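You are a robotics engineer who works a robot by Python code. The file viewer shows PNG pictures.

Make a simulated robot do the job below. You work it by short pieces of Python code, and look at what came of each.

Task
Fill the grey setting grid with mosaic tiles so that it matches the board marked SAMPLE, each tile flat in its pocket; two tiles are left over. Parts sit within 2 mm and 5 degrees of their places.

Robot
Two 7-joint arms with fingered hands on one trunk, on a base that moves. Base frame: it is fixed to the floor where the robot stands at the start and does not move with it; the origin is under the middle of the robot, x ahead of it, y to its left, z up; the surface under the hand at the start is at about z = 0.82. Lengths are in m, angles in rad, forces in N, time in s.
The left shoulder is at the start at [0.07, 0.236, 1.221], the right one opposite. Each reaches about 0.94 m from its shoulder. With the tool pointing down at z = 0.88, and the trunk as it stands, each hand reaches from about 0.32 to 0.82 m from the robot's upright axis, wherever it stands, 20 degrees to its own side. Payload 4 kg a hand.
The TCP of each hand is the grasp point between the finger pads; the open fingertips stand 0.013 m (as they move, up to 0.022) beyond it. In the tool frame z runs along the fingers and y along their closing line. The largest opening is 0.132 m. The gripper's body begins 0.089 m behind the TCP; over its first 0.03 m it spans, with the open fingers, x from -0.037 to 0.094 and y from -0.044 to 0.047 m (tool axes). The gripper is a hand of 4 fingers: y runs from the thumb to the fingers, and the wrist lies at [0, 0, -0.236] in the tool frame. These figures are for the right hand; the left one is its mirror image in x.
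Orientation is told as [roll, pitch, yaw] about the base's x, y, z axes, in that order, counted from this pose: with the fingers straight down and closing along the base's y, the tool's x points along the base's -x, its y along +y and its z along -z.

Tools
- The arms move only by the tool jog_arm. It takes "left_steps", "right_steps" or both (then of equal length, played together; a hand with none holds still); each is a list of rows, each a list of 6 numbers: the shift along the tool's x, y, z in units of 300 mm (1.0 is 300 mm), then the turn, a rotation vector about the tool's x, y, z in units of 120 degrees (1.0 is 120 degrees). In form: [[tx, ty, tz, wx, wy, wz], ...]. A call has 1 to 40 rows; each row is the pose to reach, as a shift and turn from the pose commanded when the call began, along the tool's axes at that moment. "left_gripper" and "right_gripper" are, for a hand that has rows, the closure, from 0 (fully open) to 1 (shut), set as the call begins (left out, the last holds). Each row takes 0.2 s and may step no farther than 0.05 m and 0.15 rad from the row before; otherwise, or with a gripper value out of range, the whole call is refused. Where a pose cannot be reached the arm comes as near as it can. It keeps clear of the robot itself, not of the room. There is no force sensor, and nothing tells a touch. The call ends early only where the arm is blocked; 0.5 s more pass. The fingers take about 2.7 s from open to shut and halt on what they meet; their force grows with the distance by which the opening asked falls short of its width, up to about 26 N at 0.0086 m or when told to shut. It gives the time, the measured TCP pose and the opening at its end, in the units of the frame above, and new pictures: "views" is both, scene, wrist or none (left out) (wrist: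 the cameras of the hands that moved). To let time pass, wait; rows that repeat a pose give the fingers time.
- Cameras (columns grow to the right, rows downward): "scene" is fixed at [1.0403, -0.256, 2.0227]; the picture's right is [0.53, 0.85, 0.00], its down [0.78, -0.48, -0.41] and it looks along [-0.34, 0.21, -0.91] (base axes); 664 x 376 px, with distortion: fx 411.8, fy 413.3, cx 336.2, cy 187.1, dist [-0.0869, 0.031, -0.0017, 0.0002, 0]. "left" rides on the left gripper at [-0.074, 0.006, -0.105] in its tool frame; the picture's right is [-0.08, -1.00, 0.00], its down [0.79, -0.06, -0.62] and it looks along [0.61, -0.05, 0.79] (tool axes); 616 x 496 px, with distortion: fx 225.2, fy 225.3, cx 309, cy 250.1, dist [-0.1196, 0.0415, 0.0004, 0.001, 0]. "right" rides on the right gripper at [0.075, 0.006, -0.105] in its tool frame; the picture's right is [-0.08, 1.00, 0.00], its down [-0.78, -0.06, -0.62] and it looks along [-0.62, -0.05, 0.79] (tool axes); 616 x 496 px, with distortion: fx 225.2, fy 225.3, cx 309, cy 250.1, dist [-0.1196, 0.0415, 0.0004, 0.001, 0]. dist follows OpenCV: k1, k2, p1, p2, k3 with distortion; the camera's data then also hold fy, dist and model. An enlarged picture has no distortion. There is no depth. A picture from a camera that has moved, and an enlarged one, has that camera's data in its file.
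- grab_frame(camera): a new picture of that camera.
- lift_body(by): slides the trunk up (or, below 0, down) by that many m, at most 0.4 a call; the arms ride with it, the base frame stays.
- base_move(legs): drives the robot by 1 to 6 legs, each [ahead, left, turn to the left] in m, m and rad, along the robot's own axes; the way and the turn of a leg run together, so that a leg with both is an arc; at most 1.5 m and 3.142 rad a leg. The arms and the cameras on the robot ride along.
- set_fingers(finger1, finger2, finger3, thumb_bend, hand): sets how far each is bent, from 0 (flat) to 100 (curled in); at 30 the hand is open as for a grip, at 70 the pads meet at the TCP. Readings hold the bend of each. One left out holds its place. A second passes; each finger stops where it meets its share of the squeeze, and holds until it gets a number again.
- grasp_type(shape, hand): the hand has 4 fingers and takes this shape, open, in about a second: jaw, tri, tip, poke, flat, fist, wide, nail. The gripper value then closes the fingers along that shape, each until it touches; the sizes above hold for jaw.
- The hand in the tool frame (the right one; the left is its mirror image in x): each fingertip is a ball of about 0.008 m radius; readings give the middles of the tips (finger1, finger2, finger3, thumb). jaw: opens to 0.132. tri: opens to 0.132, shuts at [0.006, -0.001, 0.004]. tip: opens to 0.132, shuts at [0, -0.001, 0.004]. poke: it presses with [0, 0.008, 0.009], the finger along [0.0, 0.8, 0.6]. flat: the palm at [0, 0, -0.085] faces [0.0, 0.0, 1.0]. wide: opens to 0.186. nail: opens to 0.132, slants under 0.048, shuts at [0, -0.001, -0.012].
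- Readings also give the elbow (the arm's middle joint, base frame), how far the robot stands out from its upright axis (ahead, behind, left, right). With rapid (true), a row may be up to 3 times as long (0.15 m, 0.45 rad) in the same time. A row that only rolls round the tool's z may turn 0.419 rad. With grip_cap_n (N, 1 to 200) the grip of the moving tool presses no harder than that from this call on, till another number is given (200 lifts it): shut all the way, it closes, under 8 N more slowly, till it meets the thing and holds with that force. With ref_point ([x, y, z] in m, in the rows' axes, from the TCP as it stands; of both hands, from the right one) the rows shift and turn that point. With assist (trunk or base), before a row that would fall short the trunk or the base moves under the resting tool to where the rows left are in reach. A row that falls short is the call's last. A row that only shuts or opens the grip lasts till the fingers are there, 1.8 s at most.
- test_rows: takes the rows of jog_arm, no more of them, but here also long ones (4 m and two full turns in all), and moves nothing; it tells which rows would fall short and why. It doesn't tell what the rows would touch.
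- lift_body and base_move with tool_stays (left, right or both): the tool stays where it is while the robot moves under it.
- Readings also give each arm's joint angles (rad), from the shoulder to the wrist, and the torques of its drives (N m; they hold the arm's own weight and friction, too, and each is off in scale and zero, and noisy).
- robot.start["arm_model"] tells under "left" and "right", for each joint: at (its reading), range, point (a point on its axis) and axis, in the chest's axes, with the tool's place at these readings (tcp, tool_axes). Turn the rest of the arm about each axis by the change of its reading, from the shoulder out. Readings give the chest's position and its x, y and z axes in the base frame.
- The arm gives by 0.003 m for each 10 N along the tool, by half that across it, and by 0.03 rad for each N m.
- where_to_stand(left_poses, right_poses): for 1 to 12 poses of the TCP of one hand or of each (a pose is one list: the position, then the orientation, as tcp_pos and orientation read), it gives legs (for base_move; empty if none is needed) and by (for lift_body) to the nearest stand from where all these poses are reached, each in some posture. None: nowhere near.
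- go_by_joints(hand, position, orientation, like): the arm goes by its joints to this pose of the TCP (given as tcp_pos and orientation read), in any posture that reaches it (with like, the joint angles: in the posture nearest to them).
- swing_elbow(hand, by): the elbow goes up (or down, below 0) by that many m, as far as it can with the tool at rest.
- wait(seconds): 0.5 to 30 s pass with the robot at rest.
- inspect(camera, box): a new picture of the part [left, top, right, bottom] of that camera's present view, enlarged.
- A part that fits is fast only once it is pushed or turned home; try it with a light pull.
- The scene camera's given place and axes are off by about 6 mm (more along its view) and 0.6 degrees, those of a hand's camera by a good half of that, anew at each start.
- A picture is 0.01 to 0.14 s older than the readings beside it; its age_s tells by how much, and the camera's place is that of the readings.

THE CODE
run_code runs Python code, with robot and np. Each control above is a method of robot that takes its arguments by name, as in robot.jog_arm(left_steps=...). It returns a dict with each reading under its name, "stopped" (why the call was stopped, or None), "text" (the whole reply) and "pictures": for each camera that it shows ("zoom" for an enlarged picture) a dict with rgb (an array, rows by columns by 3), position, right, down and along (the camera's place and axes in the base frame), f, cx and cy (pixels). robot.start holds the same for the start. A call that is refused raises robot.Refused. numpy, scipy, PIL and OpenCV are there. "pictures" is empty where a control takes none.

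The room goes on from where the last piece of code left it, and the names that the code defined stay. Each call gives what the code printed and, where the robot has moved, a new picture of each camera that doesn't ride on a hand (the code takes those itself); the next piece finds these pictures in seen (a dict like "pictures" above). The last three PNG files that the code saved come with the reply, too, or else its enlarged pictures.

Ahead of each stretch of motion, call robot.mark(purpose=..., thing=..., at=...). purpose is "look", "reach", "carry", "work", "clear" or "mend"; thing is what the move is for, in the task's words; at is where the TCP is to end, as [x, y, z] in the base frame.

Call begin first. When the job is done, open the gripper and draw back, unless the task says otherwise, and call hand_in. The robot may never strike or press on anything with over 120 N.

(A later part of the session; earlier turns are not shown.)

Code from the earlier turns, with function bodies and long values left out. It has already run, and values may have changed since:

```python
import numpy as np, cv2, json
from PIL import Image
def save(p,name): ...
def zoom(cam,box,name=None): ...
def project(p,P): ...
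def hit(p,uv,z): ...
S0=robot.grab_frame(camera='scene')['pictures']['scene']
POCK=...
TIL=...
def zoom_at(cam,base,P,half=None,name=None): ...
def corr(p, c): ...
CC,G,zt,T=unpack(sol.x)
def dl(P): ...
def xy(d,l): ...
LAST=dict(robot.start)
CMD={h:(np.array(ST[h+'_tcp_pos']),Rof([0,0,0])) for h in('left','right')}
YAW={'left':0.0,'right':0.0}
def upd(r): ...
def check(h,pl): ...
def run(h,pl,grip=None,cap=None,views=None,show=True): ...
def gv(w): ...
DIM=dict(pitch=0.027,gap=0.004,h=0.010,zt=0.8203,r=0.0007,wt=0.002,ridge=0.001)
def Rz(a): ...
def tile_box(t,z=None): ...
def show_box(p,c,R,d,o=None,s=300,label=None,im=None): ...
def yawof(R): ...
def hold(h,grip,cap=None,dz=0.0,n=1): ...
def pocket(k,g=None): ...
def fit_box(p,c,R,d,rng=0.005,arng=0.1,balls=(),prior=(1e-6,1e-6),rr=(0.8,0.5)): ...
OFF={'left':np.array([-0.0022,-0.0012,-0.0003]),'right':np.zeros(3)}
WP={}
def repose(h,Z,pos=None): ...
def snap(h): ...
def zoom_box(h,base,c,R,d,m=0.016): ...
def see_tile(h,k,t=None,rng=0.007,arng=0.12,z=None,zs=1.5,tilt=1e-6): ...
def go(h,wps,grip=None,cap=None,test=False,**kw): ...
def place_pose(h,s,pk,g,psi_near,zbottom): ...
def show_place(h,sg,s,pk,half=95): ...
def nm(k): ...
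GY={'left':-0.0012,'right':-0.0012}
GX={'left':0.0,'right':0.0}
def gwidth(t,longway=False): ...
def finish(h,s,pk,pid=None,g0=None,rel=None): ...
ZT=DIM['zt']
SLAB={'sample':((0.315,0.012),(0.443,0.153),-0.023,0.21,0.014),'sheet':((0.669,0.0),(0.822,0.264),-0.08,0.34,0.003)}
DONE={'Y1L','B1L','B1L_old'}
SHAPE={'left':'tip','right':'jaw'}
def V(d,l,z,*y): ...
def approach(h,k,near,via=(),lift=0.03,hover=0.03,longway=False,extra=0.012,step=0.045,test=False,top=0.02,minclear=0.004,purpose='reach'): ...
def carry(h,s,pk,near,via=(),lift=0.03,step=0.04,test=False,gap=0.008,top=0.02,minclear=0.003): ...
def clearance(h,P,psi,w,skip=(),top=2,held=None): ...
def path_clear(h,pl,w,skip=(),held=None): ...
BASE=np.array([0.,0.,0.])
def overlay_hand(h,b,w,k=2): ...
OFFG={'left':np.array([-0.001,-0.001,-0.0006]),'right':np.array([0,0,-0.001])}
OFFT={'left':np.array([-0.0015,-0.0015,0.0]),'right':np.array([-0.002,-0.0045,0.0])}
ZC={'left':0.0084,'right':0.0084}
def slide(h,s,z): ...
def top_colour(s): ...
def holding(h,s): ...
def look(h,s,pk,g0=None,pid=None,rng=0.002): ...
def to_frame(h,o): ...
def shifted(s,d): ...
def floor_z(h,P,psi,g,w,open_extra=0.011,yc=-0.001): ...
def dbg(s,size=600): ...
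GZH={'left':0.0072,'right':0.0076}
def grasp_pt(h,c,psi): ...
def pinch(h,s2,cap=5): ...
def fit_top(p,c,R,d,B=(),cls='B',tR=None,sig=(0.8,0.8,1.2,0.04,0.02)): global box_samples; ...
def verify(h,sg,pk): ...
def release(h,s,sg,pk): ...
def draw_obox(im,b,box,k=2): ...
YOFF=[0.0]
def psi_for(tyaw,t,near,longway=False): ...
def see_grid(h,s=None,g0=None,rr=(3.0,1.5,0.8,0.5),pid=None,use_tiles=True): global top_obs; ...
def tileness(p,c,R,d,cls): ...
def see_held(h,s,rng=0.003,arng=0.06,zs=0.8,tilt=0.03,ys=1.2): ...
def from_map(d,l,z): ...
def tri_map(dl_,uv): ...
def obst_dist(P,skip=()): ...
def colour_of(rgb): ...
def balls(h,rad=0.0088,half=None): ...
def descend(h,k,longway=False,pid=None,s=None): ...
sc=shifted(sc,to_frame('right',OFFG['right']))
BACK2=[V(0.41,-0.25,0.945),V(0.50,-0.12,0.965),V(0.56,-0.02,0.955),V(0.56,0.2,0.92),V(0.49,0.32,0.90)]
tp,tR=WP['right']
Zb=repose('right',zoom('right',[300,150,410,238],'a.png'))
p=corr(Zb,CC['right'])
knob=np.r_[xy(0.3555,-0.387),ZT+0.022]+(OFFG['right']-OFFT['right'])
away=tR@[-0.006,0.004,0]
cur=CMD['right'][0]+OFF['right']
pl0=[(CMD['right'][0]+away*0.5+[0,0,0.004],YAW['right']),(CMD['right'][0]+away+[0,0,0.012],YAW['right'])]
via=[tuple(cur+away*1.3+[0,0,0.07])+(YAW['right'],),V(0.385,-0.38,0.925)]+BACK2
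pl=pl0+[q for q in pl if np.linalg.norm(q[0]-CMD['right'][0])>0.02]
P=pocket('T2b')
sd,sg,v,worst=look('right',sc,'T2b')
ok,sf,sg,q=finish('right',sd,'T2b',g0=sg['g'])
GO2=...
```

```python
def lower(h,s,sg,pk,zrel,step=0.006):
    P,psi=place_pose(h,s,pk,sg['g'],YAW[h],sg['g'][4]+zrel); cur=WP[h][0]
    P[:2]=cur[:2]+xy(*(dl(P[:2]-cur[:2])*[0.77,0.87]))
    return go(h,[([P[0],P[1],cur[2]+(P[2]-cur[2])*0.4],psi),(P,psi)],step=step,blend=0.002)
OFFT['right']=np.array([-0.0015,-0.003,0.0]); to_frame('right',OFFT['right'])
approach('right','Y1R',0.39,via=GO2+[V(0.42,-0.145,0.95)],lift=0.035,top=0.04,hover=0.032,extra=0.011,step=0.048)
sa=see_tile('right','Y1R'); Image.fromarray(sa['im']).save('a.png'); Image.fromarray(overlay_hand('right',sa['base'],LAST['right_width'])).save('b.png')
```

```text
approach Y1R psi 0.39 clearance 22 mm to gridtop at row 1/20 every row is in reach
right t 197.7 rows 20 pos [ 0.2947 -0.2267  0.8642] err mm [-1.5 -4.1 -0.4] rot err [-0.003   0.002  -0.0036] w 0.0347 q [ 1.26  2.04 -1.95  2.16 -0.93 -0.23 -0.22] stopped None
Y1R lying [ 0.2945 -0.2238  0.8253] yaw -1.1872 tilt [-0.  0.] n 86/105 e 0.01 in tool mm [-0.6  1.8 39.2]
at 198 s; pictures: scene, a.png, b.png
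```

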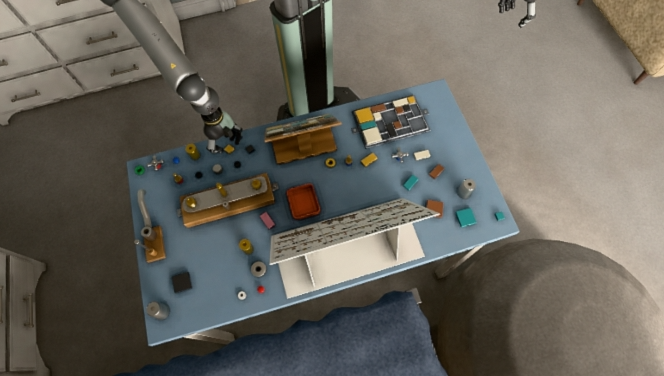

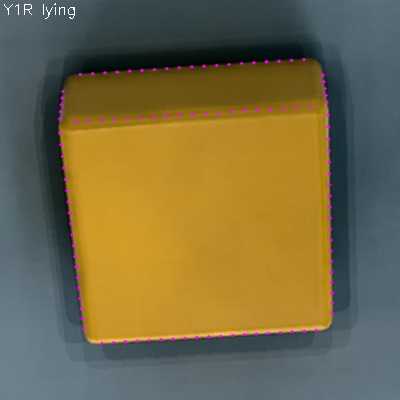

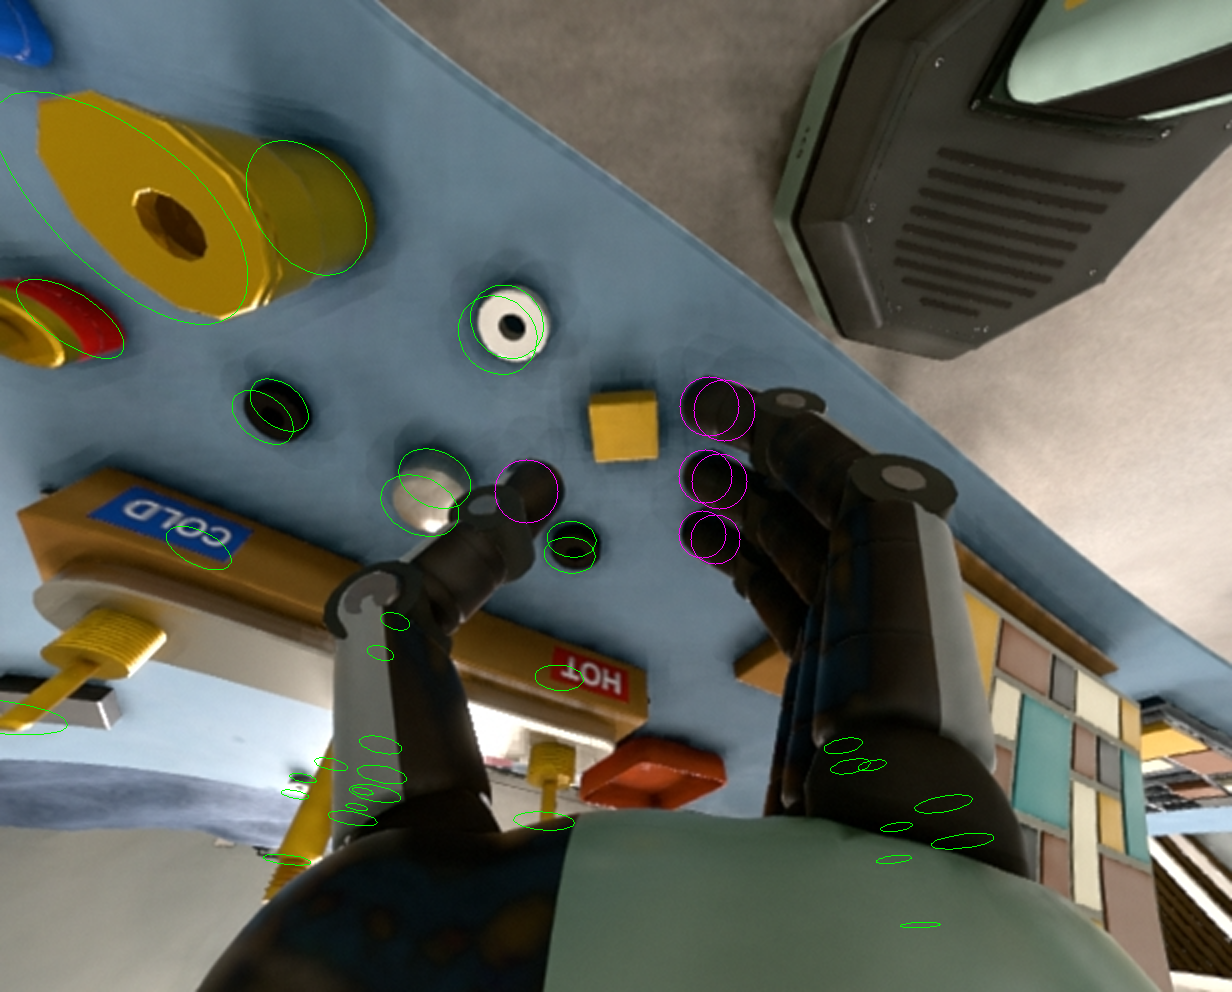

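```python
b=sa['base']
for uv,z in(((778,215),0.06),((835,345),0.06),((850,10),0.06),((950,358),0.2),((1103,282),0.2)):
    P=hit(b,np.array(uv)/2.0,z)[0]; print('base corner',np.round(Rz(-BASE[2])[:2,:2]@(P[:2]-BASE[:2]),3))
Sc=corr(S0,CC['scene']); print('rear legs',[np.round(dl(hit(Sc,uv,0)[0][:2]),3) for uv in((441,277),(228,340))])
def pick(h,k,s=None,longway=False,pid=None,cap=5,xtol=0.0024):
    sa,sb=descend(h,k,longway=longway,pid=pid,s=s)
    high=sb['loc'][2]>ZC[h]+0.0006 and WP[h+'_read'][2]>0.8350
    if high or abs(sb['loc'][0]-GX[h])>xtol:
        print('adjust'); P=grasp_pt(h,sb['c'],YAW[h]); P[:2]=WP[h][0][:2]+0.75*(P-WP[h][0])[:2]; P[2]=WP[h][0][2]-(0.001 if high else 0); go(h,[(P,YAW[h])])
        sb=see_tile(h,k,t=list(sb['c'][:2])+[yawof(sb['R'])]+TIL[k][3:],z=WP[h][0][2]-ZC[h]-DIM['h']/2,rng=0.003,arng=0.03,zs=0.4)
    Image.fromarray(np.hstack([sa['im'],sb['im']])).save('b.png')
    assert sb['loc'][2]<ZC[h]+0.001 and sb['e']<0.2 and abs(sb['loc'][0]-GX[h])<0.003,'not placed for the pinch'
    sc=pinch(h,sb,cap); Image.fromarray(np.hstack([sa['im'],sb['im'],sc['im']])).save('b.png')
    assert holding(h,sc) and sc['e']<0.2 and sc['loc'][2]<ZC[h]+0.0013,'pinch not sure'
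    sc=slide(h,sc,0.5*sc['loc'][2]+0.5*ZC[h]); sc['xref']=sc['loc'][0]
    sc['loc']=sc['loc']+[0,0,0.0005]
    return sc
sc=pick('right','Y1R',s=sa,pid='right12',cap=5)
sc=shifted(sc,to_frame('right',OFFG['right']))
carry('right',sc,'Y1b',1.32,via=[V(0.42,-0.145,0.95)]+GO2[::-1],lift=0.06)
sd,sg,v,worst=look('right',sc,'Y1b'); Image.fromarray(np.hstack([show_place('right',sg,sd,'Y1b',70),dbg(sd,500)])).save('a.png')
```

```text
base corner [ 0.103 -0.256]
base corner [ 0.306 -0.053]
base corner [-0.159 -0.248]
base corner [0.251 0.096]
base corner [0.088 0.272]
rear legs [array([0.845, 0.608]), array([ 0.832, -0.456])]
right t 199.2 rows 5 pos [ 0.2949 -0.2229  0.8353] err mm [-0.7 -3.2  2.6] rot err [-0.0011  0.0028  0.0016] w 0.0352 q [ 1.25  1.97 -2.05  2.11 -0.82 -0.26 -0.23] stopped None
Y1R lying [ 0.2946 -0.2247  0.8238] yaw -1.1871 tilt [-0. -0.] n 86/105 e 0.02 in tool mm [ 0.3 -2.1  8.9]
   TCP height by the readings 0.8345
right t 200.6 rows 5 pos [ 0.2958 -0.2238  0.8346] err mm [ 0.2 -4.1  1.9] rot err [-0.0048  0.0013  0.0016] w 0.0211 q [ 1.25  1.97 -2.05  2.11 -0.82 -0.26 -0.23] stopped None
[[0.0232, 0.0159, 0.0035], [0.0002, 0.0179, 0.0046], [-0.0232, 0.0165, 0.0053], [0.0004, -0.0193, 0.0037]] [66.0, 64.0, 65.0, 64.0]
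Y1R held [ 0.2929 -0.2217  0.8244] yaw -1.1794 tilt [-0.     0.011] n 98/140 e 0.03 in tool mm [0.7 1.4 8.4]
   side points (12, 11)
carry Y1R psi 1.32 release 6.2 mm over the shoulder; clearance 11 mm to D1N at row 0/25 every row is in reach
right t 207.0 rows 26 pos [0.4981 0.3554 0.8599] err mm [-1.4 -4.3  0.5] rot err [-0.0014  0.0024 -0.0008] w 0.0149 q [ 1.46  0.13 -1.89  1.6  -1.24 -0.13  0.3 ] stopped None
Traceback (most recent call last):
  File "code100", line 22, in <module>
    sd,sg,v,worst=look('right',sc,'Y1b'); Image.fromarray(np.hstack([show_place('right',sg,sd,'Y1b',70),dbg(sd,500)])).save('a.png')
                  ~~~~^^^^^^^^^^^^^^^^^^
  File "code63", line 50, in look
    assert holding(h,s),'PINCH EMPTY %s'%LAST[h+'_width']
           ~~~~~~~^^^^^
AssertionError: PINCH EMPTY 0.0149
at 207 s; pictures: scene, b.png
```

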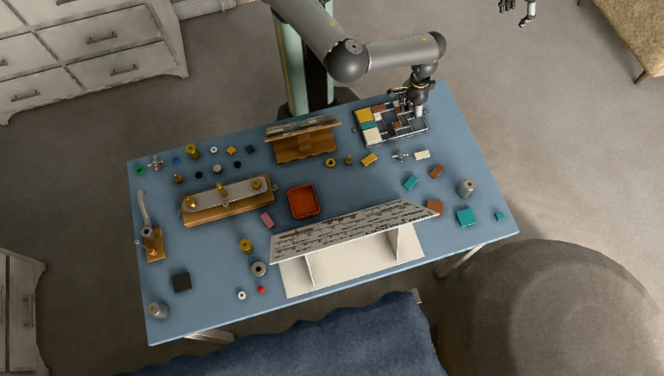

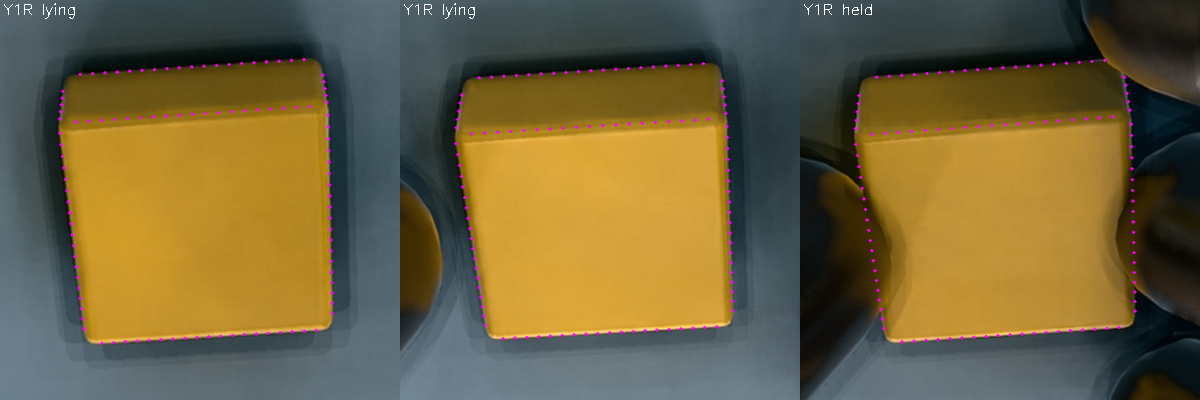

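```python
DONE.discard('Y1R')
import inspect as _ins
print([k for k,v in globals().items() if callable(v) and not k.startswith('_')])
z1=zoom('scene',[200,125,270,185],'z1.png')
z2=zoom('scene',[170,60,450,260],'z2.png')
print(TIL['Y1R'],TIL['D1N'])
print(CMD,YAW,OFF,OFFG,OFFT)
```

```text
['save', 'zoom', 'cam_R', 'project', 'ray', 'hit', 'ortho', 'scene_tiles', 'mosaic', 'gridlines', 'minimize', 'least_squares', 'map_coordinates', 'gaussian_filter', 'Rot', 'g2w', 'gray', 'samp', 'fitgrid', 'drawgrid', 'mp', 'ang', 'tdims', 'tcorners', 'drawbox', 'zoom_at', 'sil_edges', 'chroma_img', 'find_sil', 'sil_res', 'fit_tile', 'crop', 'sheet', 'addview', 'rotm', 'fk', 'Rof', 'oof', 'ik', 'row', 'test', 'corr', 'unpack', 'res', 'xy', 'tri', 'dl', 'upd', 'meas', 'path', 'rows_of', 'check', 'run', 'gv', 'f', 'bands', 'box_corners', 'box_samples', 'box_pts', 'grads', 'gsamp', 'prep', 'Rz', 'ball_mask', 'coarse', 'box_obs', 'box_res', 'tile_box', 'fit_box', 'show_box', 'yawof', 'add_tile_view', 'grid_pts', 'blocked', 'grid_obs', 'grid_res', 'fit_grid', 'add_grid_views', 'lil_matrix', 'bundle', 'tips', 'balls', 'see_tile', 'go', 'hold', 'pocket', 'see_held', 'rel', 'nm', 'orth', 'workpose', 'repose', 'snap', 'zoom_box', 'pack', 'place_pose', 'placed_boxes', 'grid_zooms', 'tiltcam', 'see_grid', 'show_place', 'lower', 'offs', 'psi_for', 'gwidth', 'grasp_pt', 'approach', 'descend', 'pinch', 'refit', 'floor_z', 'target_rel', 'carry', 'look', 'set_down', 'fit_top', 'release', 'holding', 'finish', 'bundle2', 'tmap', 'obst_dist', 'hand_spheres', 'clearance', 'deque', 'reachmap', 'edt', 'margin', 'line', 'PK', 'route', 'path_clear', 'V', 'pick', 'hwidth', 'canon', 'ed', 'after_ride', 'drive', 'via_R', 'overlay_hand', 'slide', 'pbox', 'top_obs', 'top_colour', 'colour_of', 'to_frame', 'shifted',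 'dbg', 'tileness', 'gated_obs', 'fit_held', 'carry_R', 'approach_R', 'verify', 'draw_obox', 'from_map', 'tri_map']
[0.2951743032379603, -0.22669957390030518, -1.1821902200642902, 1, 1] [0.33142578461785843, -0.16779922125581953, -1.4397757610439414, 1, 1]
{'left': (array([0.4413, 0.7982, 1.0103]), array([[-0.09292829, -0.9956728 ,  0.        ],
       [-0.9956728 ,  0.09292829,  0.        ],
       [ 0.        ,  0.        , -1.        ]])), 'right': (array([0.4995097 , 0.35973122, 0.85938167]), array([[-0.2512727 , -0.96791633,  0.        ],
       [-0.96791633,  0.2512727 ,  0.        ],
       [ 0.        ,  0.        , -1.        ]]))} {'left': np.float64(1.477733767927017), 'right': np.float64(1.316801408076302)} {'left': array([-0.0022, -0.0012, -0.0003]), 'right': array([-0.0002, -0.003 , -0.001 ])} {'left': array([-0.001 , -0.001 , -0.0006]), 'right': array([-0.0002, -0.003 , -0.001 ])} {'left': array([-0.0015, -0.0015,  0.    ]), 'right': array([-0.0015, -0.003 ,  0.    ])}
at 207 s; pictures: z1.png, z2.png
```

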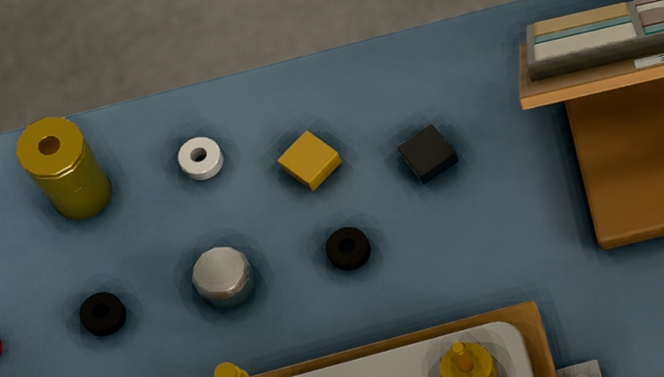

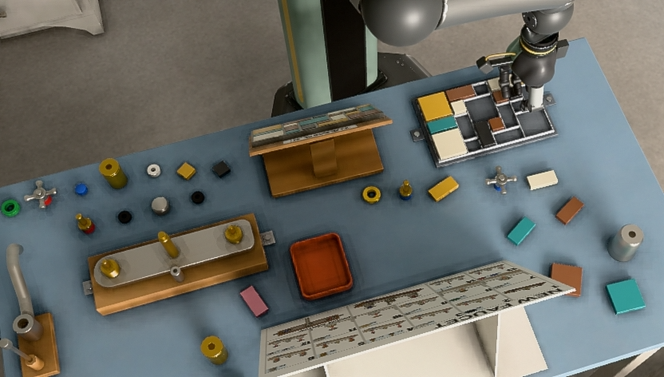

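```python
import inspect as _ins
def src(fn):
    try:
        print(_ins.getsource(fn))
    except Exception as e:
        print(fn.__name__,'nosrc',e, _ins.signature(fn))
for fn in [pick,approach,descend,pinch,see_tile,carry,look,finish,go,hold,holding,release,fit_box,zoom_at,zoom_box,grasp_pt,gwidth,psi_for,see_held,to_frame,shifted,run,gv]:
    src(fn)
```

```text
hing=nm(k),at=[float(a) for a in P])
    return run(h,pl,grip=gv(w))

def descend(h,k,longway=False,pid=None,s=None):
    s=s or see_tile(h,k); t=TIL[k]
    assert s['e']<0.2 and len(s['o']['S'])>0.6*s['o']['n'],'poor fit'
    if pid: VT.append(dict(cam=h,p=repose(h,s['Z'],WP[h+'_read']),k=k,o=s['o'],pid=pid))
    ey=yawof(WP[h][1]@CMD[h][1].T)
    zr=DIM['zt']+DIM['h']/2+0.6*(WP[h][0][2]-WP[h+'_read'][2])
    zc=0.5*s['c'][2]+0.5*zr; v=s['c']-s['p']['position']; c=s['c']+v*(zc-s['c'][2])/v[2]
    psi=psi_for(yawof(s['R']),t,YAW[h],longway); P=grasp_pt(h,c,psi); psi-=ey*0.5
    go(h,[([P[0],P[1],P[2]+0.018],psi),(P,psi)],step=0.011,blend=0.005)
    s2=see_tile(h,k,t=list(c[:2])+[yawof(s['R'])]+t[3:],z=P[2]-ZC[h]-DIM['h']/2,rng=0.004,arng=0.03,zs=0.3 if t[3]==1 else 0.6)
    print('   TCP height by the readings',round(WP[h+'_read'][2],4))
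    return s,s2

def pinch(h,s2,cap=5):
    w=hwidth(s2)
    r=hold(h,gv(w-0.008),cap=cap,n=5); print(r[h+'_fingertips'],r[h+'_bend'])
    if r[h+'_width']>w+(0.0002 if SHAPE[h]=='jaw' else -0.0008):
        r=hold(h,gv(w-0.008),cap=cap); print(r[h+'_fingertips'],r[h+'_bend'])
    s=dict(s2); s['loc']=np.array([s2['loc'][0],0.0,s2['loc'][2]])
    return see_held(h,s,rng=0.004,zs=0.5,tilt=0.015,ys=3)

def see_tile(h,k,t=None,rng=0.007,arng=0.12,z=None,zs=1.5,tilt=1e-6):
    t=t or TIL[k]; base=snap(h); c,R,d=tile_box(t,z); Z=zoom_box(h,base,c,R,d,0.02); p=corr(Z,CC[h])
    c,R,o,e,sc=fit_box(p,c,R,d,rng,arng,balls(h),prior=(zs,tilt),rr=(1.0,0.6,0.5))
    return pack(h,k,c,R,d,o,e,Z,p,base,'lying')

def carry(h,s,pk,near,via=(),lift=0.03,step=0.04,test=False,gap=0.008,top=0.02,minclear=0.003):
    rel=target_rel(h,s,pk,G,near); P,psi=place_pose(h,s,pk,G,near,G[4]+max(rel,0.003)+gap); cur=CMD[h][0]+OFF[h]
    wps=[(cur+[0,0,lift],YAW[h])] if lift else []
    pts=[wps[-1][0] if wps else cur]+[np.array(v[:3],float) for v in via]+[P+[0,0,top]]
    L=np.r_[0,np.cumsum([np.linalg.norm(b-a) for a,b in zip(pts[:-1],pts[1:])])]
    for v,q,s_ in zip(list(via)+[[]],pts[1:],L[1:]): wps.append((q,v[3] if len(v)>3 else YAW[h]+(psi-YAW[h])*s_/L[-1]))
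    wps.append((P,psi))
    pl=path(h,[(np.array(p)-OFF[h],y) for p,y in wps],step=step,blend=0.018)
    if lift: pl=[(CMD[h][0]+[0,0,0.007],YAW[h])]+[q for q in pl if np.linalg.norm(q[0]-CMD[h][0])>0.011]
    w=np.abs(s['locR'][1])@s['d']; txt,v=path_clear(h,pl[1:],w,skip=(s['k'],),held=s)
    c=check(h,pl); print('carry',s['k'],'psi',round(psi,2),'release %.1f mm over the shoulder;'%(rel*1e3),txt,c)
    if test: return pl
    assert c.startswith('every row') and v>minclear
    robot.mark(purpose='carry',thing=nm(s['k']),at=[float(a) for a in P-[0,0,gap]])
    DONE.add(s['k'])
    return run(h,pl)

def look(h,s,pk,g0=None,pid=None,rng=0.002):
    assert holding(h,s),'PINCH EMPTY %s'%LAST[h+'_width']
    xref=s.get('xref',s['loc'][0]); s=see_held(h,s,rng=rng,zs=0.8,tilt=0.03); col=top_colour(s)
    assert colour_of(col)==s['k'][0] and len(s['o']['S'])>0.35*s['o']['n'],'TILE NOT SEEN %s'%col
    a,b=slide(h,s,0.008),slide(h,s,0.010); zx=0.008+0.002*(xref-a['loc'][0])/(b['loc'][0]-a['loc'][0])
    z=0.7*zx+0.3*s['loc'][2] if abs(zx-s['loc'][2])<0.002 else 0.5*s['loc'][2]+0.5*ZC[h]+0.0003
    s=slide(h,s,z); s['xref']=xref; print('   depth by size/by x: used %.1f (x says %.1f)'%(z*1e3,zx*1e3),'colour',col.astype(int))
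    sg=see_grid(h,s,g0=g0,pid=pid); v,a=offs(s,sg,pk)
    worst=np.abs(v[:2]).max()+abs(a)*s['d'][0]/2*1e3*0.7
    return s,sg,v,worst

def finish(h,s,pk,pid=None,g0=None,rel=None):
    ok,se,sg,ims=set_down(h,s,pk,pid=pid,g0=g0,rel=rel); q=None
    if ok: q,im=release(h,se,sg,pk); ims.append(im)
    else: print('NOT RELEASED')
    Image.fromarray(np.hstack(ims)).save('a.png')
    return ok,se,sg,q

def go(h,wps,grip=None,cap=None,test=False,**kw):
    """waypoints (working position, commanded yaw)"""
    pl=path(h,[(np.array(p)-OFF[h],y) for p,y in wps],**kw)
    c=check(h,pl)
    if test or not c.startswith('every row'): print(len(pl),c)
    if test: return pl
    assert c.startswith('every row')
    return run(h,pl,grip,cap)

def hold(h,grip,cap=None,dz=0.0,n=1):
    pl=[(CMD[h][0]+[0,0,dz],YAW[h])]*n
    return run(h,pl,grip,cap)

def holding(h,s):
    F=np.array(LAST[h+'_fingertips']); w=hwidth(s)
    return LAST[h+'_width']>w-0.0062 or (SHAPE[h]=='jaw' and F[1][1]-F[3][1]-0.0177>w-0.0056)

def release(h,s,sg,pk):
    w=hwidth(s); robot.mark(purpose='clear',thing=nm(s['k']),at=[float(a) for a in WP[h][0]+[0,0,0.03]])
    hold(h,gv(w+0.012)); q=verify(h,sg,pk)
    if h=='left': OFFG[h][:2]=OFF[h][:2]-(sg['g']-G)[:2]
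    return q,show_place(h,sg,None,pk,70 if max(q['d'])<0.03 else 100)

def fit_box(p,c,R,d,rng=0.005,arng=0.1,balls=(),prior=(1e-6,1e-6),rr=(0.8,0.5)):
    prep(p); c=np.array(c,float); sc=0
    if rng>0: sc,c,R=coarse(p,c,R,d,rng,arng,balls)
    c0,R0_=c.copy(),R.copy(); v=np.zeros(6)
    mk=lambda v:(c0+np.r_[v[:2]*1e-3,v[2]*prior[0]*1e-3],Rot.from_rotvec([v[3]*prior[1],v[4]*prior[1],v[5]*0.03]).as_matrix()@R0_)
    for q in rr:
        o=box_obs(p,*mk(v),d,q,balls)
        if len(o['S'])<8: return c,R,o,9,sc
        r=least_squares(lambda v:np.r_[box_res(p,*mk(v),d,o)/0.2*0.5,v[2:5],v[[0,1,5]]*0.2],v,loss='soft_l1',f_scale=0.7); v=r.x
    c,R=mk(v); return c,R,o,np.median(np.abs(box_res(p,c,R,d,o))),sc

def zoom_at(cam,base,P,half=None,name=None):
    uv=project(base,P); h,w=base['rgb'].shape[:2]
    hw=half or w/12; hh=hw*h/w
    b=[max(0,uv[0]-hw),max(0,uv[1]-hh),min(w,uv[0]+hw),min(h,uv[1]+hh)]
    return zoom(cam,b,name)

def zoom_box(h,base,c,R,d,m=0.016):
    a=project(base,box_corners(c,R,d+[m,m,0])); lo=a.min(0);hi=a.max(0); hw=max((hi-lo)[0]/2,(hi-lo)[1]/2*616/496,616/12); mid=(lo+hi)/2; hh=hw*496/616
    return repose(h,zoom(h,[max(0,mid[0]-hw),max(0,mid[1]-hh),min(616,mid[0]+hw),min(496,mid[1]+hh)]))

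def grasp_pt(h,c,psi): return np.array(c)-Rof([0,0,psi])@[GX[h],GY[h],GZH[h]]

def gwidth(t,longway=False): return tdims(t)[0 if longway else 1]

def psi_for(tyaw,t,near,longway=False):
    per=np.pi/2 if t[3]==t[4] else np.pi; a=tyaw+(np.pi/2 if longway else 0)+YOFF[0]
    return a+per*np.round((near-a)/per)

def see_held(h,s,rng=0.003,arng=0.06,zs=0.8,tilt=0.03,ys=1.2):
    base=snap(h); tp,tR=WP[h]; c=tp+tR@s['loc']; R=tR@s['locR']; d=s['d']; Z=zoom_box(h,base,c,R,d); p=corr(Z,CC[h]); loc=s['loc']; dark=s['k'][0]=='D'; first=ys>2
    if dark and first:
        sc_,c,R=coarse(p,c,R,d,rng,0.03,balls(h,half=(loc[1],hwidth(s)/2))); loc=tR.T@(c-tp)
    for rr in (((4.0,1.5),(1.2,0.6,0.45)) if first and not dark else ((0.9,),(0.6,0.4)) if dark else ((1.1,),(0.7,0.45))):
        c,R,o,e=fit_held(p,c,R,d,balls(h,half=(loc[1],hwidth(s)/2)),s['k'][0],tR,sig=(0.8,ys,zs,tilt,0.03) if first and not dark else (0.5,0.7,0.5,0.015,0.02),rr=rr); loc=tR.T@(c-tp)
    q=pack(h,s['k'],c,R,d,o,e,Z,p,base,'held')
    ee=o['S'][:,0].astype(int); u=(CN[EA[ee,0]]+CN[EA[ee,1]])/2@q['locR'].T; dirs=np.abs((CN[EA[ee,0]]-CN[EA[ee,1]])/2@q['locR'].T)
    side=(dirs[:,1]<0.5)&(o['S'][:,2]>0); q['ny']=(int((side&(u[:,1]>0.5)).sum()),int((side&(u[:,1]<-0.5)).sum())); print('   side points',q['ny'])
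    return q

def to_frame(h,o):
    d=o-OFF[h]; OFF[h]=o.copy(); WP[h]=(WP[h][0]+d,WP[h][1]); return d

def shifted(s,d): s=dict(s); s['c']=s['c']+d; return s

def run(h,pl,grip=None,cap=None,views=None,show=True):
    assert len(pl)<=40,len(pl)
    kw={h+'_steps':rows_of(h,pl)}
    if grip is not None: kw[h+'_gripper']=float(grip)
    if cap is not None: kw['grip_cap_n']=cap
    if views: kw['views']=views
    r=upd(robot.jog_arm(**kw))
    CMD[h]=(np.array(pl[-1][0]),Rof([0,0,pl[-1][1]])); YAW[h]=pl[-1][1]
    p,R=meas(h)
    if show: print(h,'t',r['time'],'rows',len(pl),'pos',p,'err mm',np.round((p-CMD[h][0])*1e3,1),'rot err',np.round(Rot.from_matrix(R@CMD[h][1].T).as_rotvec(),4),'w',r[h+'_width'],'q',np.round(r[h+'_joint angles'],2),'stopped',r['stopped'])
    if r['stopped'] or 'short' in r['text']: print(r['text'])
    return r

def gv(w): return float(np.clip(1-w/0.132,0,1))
at 207 s; pictures: none, as the robot has not moved
```

```python
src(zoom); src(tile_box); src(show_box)
p=corr(z1,CC['scene'])
for k in ['Y1R','D1N']:
    c,R,d=tile_box(TIL[k]); c2,R2,o,e,sc_=fit_box(p,c,R,d,0.008,0.6)
    print(k,c2,yawof(R2),e,len(o['S']),o['n'],'was',TIL[k])
print(GO2,GZH,GX,GY,ZC,YOFF)
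print(LAST['right_fingertips'],LAST['right_bend'])
```

```text
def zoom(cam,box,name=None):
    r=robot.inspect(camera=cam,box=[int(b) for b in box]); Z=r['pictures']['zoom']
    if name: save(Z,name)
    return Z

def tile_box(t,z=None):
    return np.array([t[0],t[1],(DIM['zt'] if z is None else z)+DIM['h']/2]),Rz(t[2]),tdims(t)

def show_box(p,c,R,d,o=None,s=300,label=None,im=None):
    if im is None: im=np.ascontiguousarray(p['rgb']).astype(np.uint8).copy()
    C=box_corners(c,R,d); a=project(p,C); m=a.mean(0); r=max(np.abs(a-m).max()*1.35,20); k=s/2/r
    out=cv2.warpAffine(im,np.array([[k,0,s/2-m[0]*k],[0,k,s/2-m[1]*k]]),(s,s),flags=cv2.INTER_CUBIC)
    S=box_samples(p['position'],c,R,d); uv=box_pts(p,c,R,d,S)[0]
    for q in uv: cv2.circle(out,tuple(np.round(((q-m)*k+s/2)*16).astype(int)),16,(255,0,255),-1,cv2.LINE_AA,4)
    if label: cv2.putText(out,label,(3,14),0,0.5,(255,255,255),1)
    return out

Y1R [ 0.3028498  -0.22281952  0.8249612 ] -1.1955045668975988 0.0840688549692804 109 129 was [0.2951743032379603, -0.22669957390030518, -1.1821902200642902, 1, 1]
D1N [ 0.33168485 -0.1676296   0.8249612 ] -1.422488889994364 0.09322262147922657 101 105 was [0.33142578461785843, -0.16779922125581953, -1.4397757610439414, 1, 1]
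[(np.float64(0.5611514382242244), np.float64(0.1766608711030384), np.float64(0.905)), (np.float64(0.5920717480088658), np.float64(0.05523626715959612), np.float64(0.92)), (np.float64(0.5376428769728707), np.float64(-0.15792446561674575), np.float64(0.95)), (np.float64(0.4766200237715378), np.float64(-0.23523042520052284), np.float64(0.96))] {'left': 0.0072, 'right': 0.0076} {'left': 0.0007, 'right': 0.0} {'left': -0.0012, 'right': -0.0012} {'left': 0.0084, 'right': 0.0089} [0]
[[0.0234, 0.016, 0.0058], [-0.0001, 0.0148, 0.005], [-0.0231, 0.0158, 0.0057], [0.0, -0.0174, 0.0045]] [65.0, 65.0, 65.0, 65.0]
at 207 s; pictures: none, as the robot has not moved
```

```python
c,R,d=tile_box(TIL['Y1R']); c2,R2,o,e,sc_=fit_box(p,c,R,d,0.008,0.6)
TIL['Y1R']=[c2[0]-0.0003,c2[1]-0.0002,yawof(R2),1,1]
h='right'
SHAPE[h]='tip'
print('open here',clearance(h,CMD[h][0]+OFF[h],YAW[h],0.132,top=3))
for near in (0.39,1.95,-1.18):
    psi=psi_for(TIL['Y1R'][2],TIL['Y1R'],near); P=grasp_pt(h,tile_box(TIL['Y1R'])[0],psi)
    print(round(psi,2),clearance(h,P,psi,0.035,skip=('Y1R',),top=4))
pl=approach(h,'Y1R',0.39,via=GO2+[V(0.42,-0.145,0.95)],lift=0.02,step=0.048,test=True)
SHAPE[h]='jaw'
print(dl(np.array(TIL['Y1R'][:2])), [np.round(dl(np.array(v[:2])),3) for v in GO2])
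```

```text
open here [(0.009896764926115194, 'gridtop'), (0.0193298698096971, 'gridplate'), (0.05862809296041917, 'C2L')]
0.38 [(0.013108108697782762, 'sample'), (0.020060013174939828, 'scap2'), (0.023342467448303456, 'wr2'), (0.02498051616590417, 'D1N')]
1.95 [(0.011831168121783751, 'br1'), (0.012654902552890274, 'wr2'), (0.022047641241308147, 'D1N'), (0.03522198878225933, 'ycylB')]
-1.2 [(0.007958147684171527, 'br1'), (0.015084418653690425, 'wr2'), (0.019521376311947575, 'D1N'), (0.023543378480908823, 'faucet')]
approach Y1R psi 0.38 clearance -9 mm to sample at row 13/21 every row is in reach
[ 0.34832017 -0.14123437] [array([0.5 , 0.31]), array([0.56, 0.2 ]), array([ 0.56, -0.02]), array([ 0.52, -0.11])]
at 207 s; pictures: scene
```

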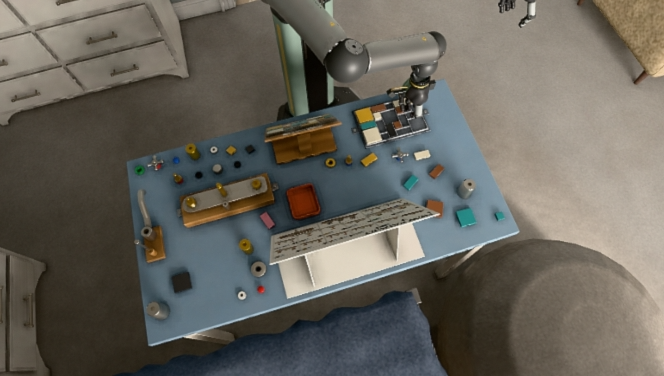

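```python
h='right'; SHAPE[h]='tip'
import io,contextlib
print(SLAB if 'SLAB' in globals() else None)
for via in ([V(0.50,0.31,0.905),V(0.57,0.2,0.93),V(0.58,-0.02,0.96),V(0.53,-0.14,0.97),V(0.42,-0.16,0.95)],
            [V(0.50,0.31,0.905),V(0.57,0.2,0.93),V(0.575,-0.04,0.96),V(0.52,-0.15,0.97),V(0.41,-0.165,0.945)],
            [V(0.50,0.31,0.915),V(0.565,0.2,0.95),V(0.565,-0.04,0.985),V(0.50,-0.14,0.985),V(0.40,-0.16,0.95)],
            ):
    pl=approach(h,'Y1R',0.39,via=via,lift=0.02,step=0.048,test=True)
SHAPE[h]='jaw'
```

```text
{'sample': ((0.315, 0.012), (0.443, 0.153), -0.023, 0.21, 0.014), 'sheet': ((0.669, 0.0), (0.822, 0.264), -0.08, 0.34, 0.003)}
approach Y1R psi 0.38 clearance 1 mm to sample at row 14/22 every row is in reach
approach Y1R psi 0.38 clearance 1 mm to sample at row 14/22 every row is in reach
approach Y1R psi 0.38 clearance -4 mm to sample at row 8/22 right hand would fall short: row 15, 16, 17, 18, 19, 20, 21, 22 (row 15: joint 3, 5 at its end (1 is at the shoulder); short by 0.028 m and 0.035 rad; another posture of the arm reaches the last pose; with assist the robot looks for a place from which the rows are in reach)
at 207 s; pictures: scene
```

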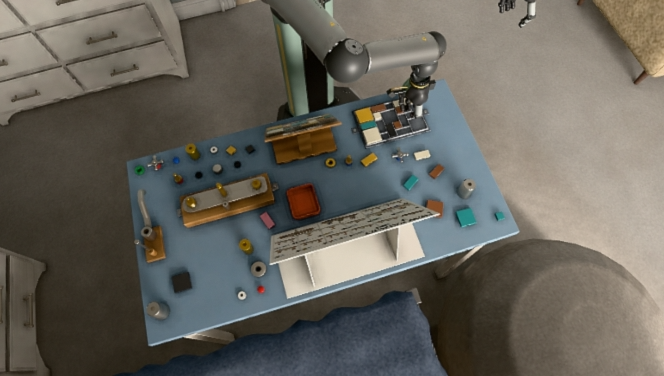

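```python
h='right'; SHAPE[h]='tip'
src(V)
def VY(d,l,z,y): return tuple(V(d,l,z))+(y,)
for via in ([VY(0.51,0.31,0.905,1.05),VY(0.575,0.2,0.93,0.8),VY(0.57,-0.04,0.95,0.38),VY(0.53,-0.165,0.96,0.38),VY(0.41,-0.175,0.945,0.38)],
            [VY(0.51,0.31,0.905,1.05),VY(0.575,0.2,0.92,0.8),VY(0.57,-0.04,0.95,0.38),VY(0.52,-0.17,0.955,0.38),VY(0.40,-0.17,0.935,0.38)],
            [VY(0.52,0.31,0.905,1.0),VY(0.575,0.19,0.92,0.7),VY(0.565,-0.06,0.95,0.38),VY(0.51,-0.17,0.96,0.38),VY(0.40,-0.17,0.94,0.38)],
            ):
    pl=approach(h,'Y1R',0.39,via=via,lift=0.02,step=0.048,test=True)
    print([ (i,)+tuple((round(v*1e3),k) for v,k in clearance(h,p_+OFF[h],y,0.035,skip=('Y1R',),top=1)) for i,(p_,y) in enumerate(pl)])
SHAPE[h]='jaw'
```

```text
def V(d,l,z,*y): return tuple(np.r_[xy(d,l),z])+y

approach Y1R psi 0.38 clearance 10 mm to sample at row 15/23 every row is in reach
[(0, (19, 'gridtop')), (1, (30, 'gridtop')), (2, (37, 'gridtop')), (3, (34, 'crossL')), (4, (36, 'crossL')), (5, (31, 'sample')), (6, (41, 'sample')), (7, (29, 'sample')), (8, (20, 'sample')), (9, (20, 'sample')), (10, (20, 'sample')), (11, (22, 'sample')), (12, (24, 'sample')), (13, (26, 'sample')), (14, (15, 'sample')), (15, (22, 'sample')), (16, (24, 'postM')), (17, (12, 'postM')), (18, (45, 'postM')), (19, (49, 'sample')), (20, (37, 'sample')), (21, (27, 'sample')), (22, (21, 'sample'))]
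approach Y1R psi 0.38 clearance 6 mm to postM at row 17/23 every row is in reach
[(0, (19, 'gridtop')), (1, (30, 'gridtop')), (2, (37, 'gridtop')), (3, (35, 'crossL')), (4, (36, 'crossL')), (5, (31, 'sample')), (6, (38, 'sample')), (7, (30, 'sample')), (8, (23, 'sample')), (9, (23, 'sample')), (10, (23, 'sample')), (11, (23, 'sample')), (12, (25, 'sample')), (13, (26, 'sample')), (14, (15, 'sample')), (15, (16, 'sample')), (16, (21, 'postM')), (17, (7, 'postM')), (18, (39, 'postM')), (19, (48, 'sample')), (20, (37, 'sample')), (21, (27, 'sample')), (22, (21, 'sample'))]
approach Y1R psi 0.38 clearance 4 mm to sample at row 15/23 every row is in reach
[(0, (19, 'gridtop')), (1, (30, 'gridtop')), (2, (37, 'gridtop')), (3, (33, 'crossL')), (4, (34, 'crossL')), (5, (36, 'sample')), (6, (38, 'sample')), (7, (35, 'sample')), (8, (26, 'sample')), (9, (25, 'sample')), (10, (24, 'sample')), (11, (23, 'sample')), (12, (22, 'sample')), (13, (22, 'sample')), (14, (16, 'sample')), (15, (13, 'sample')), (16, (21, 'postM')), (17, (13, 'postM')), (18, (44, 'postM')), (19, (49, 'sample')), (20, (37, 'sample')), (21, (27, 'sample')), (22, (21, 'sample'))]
at 207 s; pictures: scene
```

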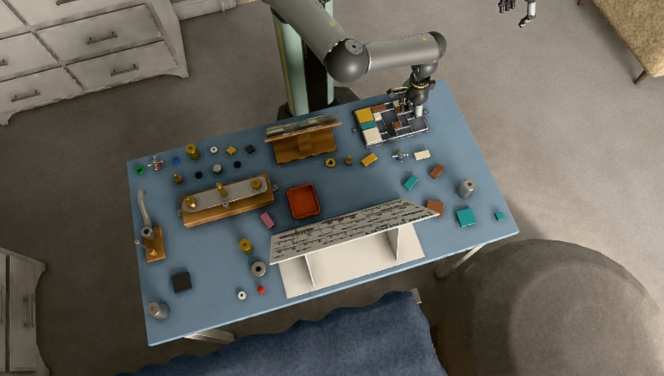

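```python
h='right'; SHAPE[h]='tip'
def lagged(h,pl,tau=0.25):
    X=np.array([np.r_[CMD[h][0],YAW[h]]]+[np.r_[p,y] for p,y in pl]); t=np.arange(len(X))*0.2
    tt=np.arange(0,t[-1]+0.6,0.02); U=np.stack([np.interp(tt,t,X[:,i]) for i in range(4)],1); Y=U.copy()
    for i in range(1,len(tt)): Y[i]=Y[i-1]+(U[i]-Y[i-1])*0.02/(tau*0.6)
    return [(q[:3],q[3]) for q in Y[::4]]
def prof(h,pl,w,skip,held=None):
    return [tuple((round(v*1e3),k) for v,k in clearance(h,p_+OFF[h],y,w,skip=skip,top=1,held=held))[0] for p_,y in pl]
for via in ([V(0.52,0.31,0.905,1.0),V(0.58,0.19,0.93,0.7),V(0.575,-0.06,0.955,0.15),V(0.535,-0.165,0.967,0.1),V(0.40,-0.175,0.96,0.38)],
            [V(0.52,0.31,0.905,1.0),V(0.58,0.19,0.93,0.7),V(0.575,-0.06,0.955,0.3),V(0.545,-0.175,0.967,0.25),V(0.40,-0.175,0.96,0.38)],
            ):
    pl=approach(h,'Y1R',0.39,via=via,lift=0.02,step=0.048,test=True)
    print(sorted(prof(h,lagged(h,pl),0.035,('Y1R','gridtop','gridplate')))[:6])
SHAPE[h]='jaw'
```

```text
approach Y1R psi 0.38 clearance 21 mm to sample at row 22/23 every row is in reach
[(22, 'postM'), (22, 'postM'), (22, 'sample'), (22, 'sample'), (22, 'sample'), (22, 'sample')]
approach Y1R psi 0.38 clearance 21 mm to sample at row 23/24 every row is in reach
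[(22, 'postM'), (22, 'postM'), (22, 'sample'), (22, 'sample'), (22, 'sample'), (22, 'sample')]
at 207 s; pictures: scene
```

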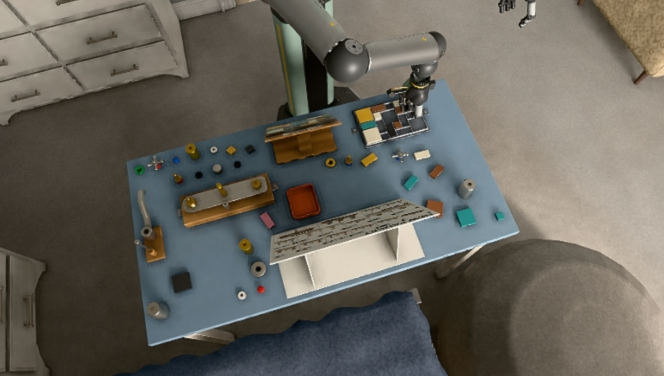

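```python
h='right'
VT1=[V(0.52,0.31,0.905,1.0),V(0.58,0.19,0.93,0.7),V(0.575,-0.06,0.955,0.3),V(0.545,-0.175,0.967,0.25),V(0.40,-0.175,0.96,0.38)]
t=TIL['Y1R']
robot.mark(purpose='mend',thing=nm('Y1R'),at=[t[0],t[1],0.833])
cur=CMD[h][0]+OFF[h]
go(h,[(cur+[0,0,0.025],YAW[h])],step=0.02)
r=upd(robot.grasp_type(shape='tip',hand='right')); SHAPE[h]='tip'
print(r['right_fingertips'],r['right_width'])
to_frame(h,OFFT[h])
approach(h,'Y1R',0.39,via=VT1,lift=0,step=0.048,purpose='mend')
sa=see_tile(h,'Y1R'); Image.fromarray(sa['im']).save('a.png')
```

```text
right t 208.0 rows 3 pos [0.4994 0.3558 0.8843] err mm [-0.1 -3.9 -0.1] rot err [-0.0019  0.0005 -0.0008] w 0.0149 q [ 1.52  0.13 -1.9   1.65 -1.24 -0.08  0.35] stopped None
[[0.0228, 0.0951, -0.0069], [0.0007, 0.07, 0.0056], [-0.0231, 0.096, -0.0072], [-0.0005, -0.0717, 0.0053]] 0.1313
approach Y1R psi 0.38 clearance 21 mm to sample at row 21/22 every row is in reach
right t 214.6 rows 22 pos [ 0.2985 -0.2225  0.861 ] err mm [-5.1 -3.6 -1.6] rot err [-0.0067  0.0006 -0.0023] w 0.0362 q [ 1.2   2.   -1.93  2.16 -0.89 -0.23 -0.18] stopped None
Y1R lying [ 0.3047 -0.2199  0.8268] yaw -1.191 tilt [-0. -0.] n 86/105 e 0.02 in tool mm [-3.3  1.1 35.8]
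at 215 s; pictures: scene, a.png
```

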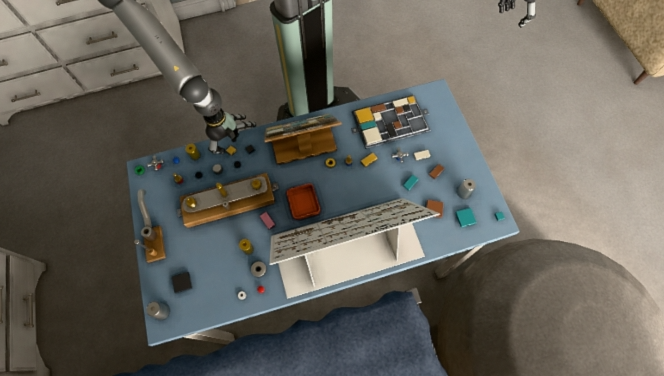

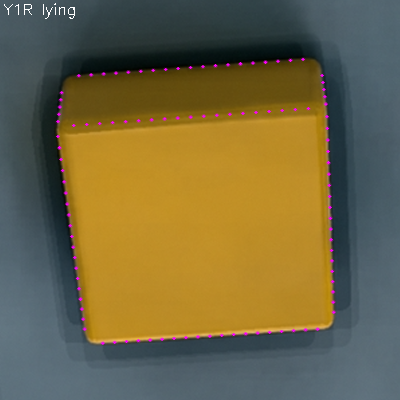

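```python
sc=pick(h,'Y1R',s=sa,cap=6)
print(sc['loc'],LAST['right_width'])
```

```text
right t 215.8 rows 5 pos [ 0.3045 -0.2195  0.8348] err mm [-1.5 -3.7  0.8] rot err [-0.0059  0.0041  0.0006] w 0.0361 q [ 1.18  1.92 -2.    2.1  -0.8  -0.26 -0.18] stopped None
Y1R lying [ 0.3025 -0.2199  0.8252] yaw -1.1906 tilt [-0. -0.] n 86/105 e 0.02 in tool mm [ 2.2 -0.3  8.8]
   TCP height by the readings 0.8343
right t 217.3 rows 5 pos [ 0.3043 -0.2202  0.8336] err mm [-1.7 -4.4 -0.4] rot err [-0.0106  0.0022  0.0007] w 0.0194 q [ 1.18  1.92 -2.    2.11 -0.8  -0.26 -0.18] stopped None
[[0.0222, 0.0901, -0.0025], [-0.0009, 0.0159, 0.0046], [-0.0227, 0.0901, -0.0019], [0.0004, -0.0201, 0.0042]] [14.0, 65.0, 15.0, 64.0]
Y1R held [ 0.3019 -0.2198  0.8252] yaw -1.1918 tilt [ 0.011 -0.002] n 104/140 e 0.03 in tool mm [2.8 0.1 8.9]
   side points (13, 13)
[2.78029425e-03 5.45452926e-05 9.38666289e-03] 0.0194
at 217 s; pictures: scene, b.png
```

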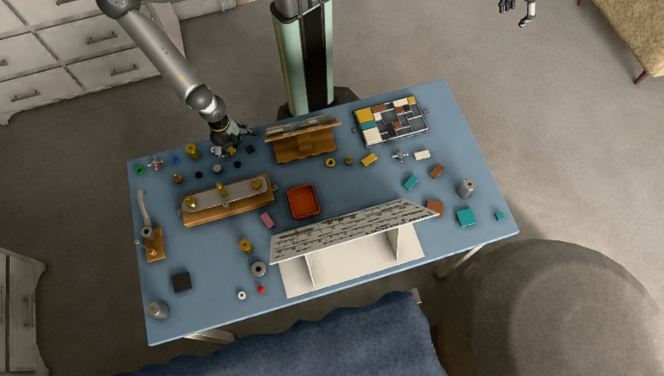

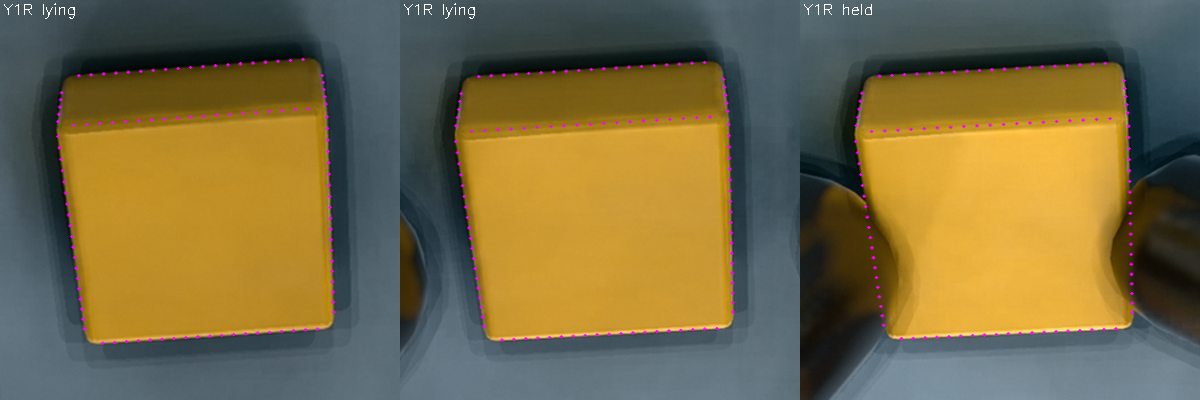

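```python
robot.mark(purpose='carry',thing=nm('Y1R'),at=[float(a) for a in pocket('Y1b',G)[:2]]+[0.845])
p0=CMD[h][0].copy()
run(h,[(p0+[0,0,z],YAW[h]) for z in (0.004,0.011,0.019,0.027,0.035)])
print(holding(h,sc),LAST['right_fingertips'])
s1=see_held(h,sc,zs=0.8,tilt=0.05); print(s1['loc'],sc['loc'])
Image.fromarray(np.hstack([sc['im'],s1['im']])).save('a.png')
```

```text
right t 218.7 rows 5 pos [ 0.3043 -0.2182  0.8688] err mm [-1.7 -2.4 -0.2] rot err [-0.0074  0.0024  0.0006] w 0.0184 q [ 1.2   2.   -1.89  2.18 -0.93 -0.23 -0.16] stopped None
True [[0.023, 0.0781, 0.0044], [-0.0002, 0.0174, 0.0047], [-0.0231, 0.077, 0.0026], [0.0001, -0.0191, 0.0045]]
Y1R held [ 0.3018 -0.2194  0.8597] yaw -1.1905 tilt [ 0.014 -0.01 ] n 98/140 e 0.08 in tool mm [2.6 0.5 9.3]
   side points (13, 13)
[0.0026198  0.00047259 0.00930633] [2.78029425e-03 5.45452926e-05 9.38666289e-03]
at 219 s; pictures: scene, a.png
```

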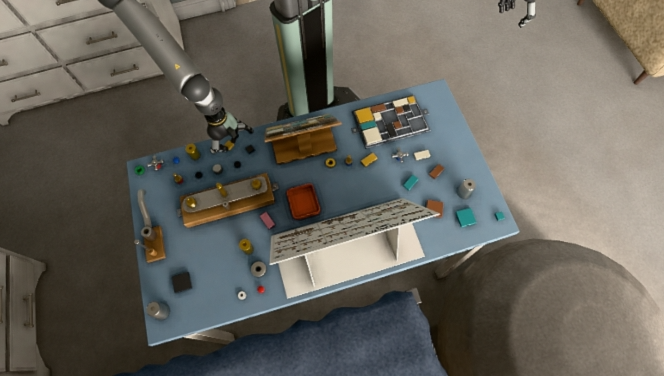

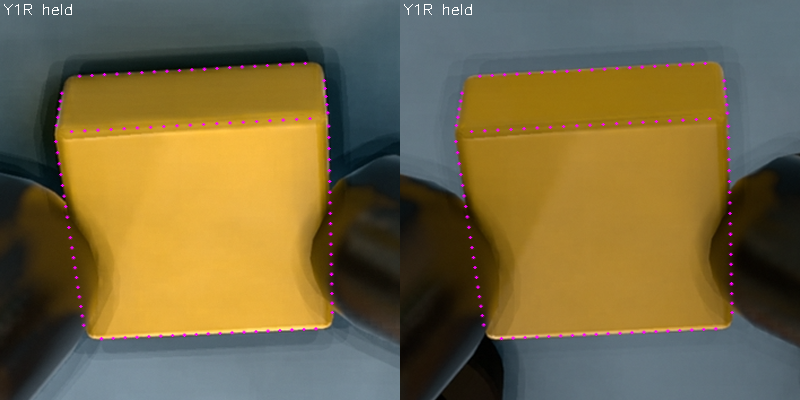

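```python
print(LAST['right_bend'],LAST['right_fingertips'])
r=robot.grab_frame(camera='right'); print({k:r[k] for k in r if k.startswith('right_') and ('finger' in k or 'bend' in k or 'width' in k)})
save(r['pictures']['right'],'a.png')
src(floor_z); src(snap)
sc=s1; sc['xref']=0.00278
sc_g=shifted(sc,OFFG[h]-OFF[h])
print(POCK['Y1b'])
```

```text
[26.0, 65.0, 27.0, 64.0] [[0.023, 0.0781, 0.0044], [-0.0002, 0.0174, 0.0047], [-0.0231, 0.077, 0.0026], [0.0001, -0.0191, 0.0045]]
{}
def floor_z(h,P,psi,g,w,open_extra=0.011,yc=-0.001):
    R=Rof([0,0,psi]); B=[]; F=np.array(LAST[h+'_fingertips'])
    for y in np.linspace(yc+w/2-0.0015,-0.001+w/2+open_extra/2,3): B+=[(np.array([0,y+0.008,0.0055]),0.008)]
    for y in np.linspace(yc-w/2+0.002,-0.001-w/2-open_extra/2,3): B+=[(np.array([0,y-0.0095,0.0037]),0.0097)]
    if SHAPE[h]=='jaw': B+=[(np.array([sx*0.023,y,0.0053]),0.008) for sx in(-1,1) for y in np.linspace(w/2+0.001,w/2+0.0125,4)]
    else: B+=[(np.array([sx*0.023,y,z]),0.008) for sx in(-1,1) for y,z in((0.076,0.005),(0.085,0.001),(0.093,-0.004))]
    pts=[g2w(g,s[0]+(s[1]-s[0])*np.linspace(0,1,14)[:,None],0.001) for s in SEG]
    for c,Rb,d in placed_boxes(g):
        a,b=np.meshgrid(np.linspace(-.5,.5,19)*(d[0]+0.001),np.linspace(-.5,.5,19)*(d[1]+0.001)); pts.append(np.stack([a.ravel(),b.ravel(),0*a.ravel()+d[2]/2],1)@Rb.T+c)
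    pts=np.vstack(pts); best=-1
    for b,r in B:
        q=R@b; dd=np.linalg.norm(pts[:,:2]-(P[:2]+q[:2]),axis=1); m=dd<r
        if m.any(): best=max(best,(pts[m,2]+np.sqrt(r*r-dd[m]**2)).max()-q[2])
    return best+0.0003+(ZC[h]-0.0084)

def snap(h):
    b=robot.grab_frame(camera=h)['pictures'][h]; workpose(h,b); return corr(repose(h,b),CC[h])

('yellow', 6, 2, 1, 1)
at 219 s; pictures: a.png
```

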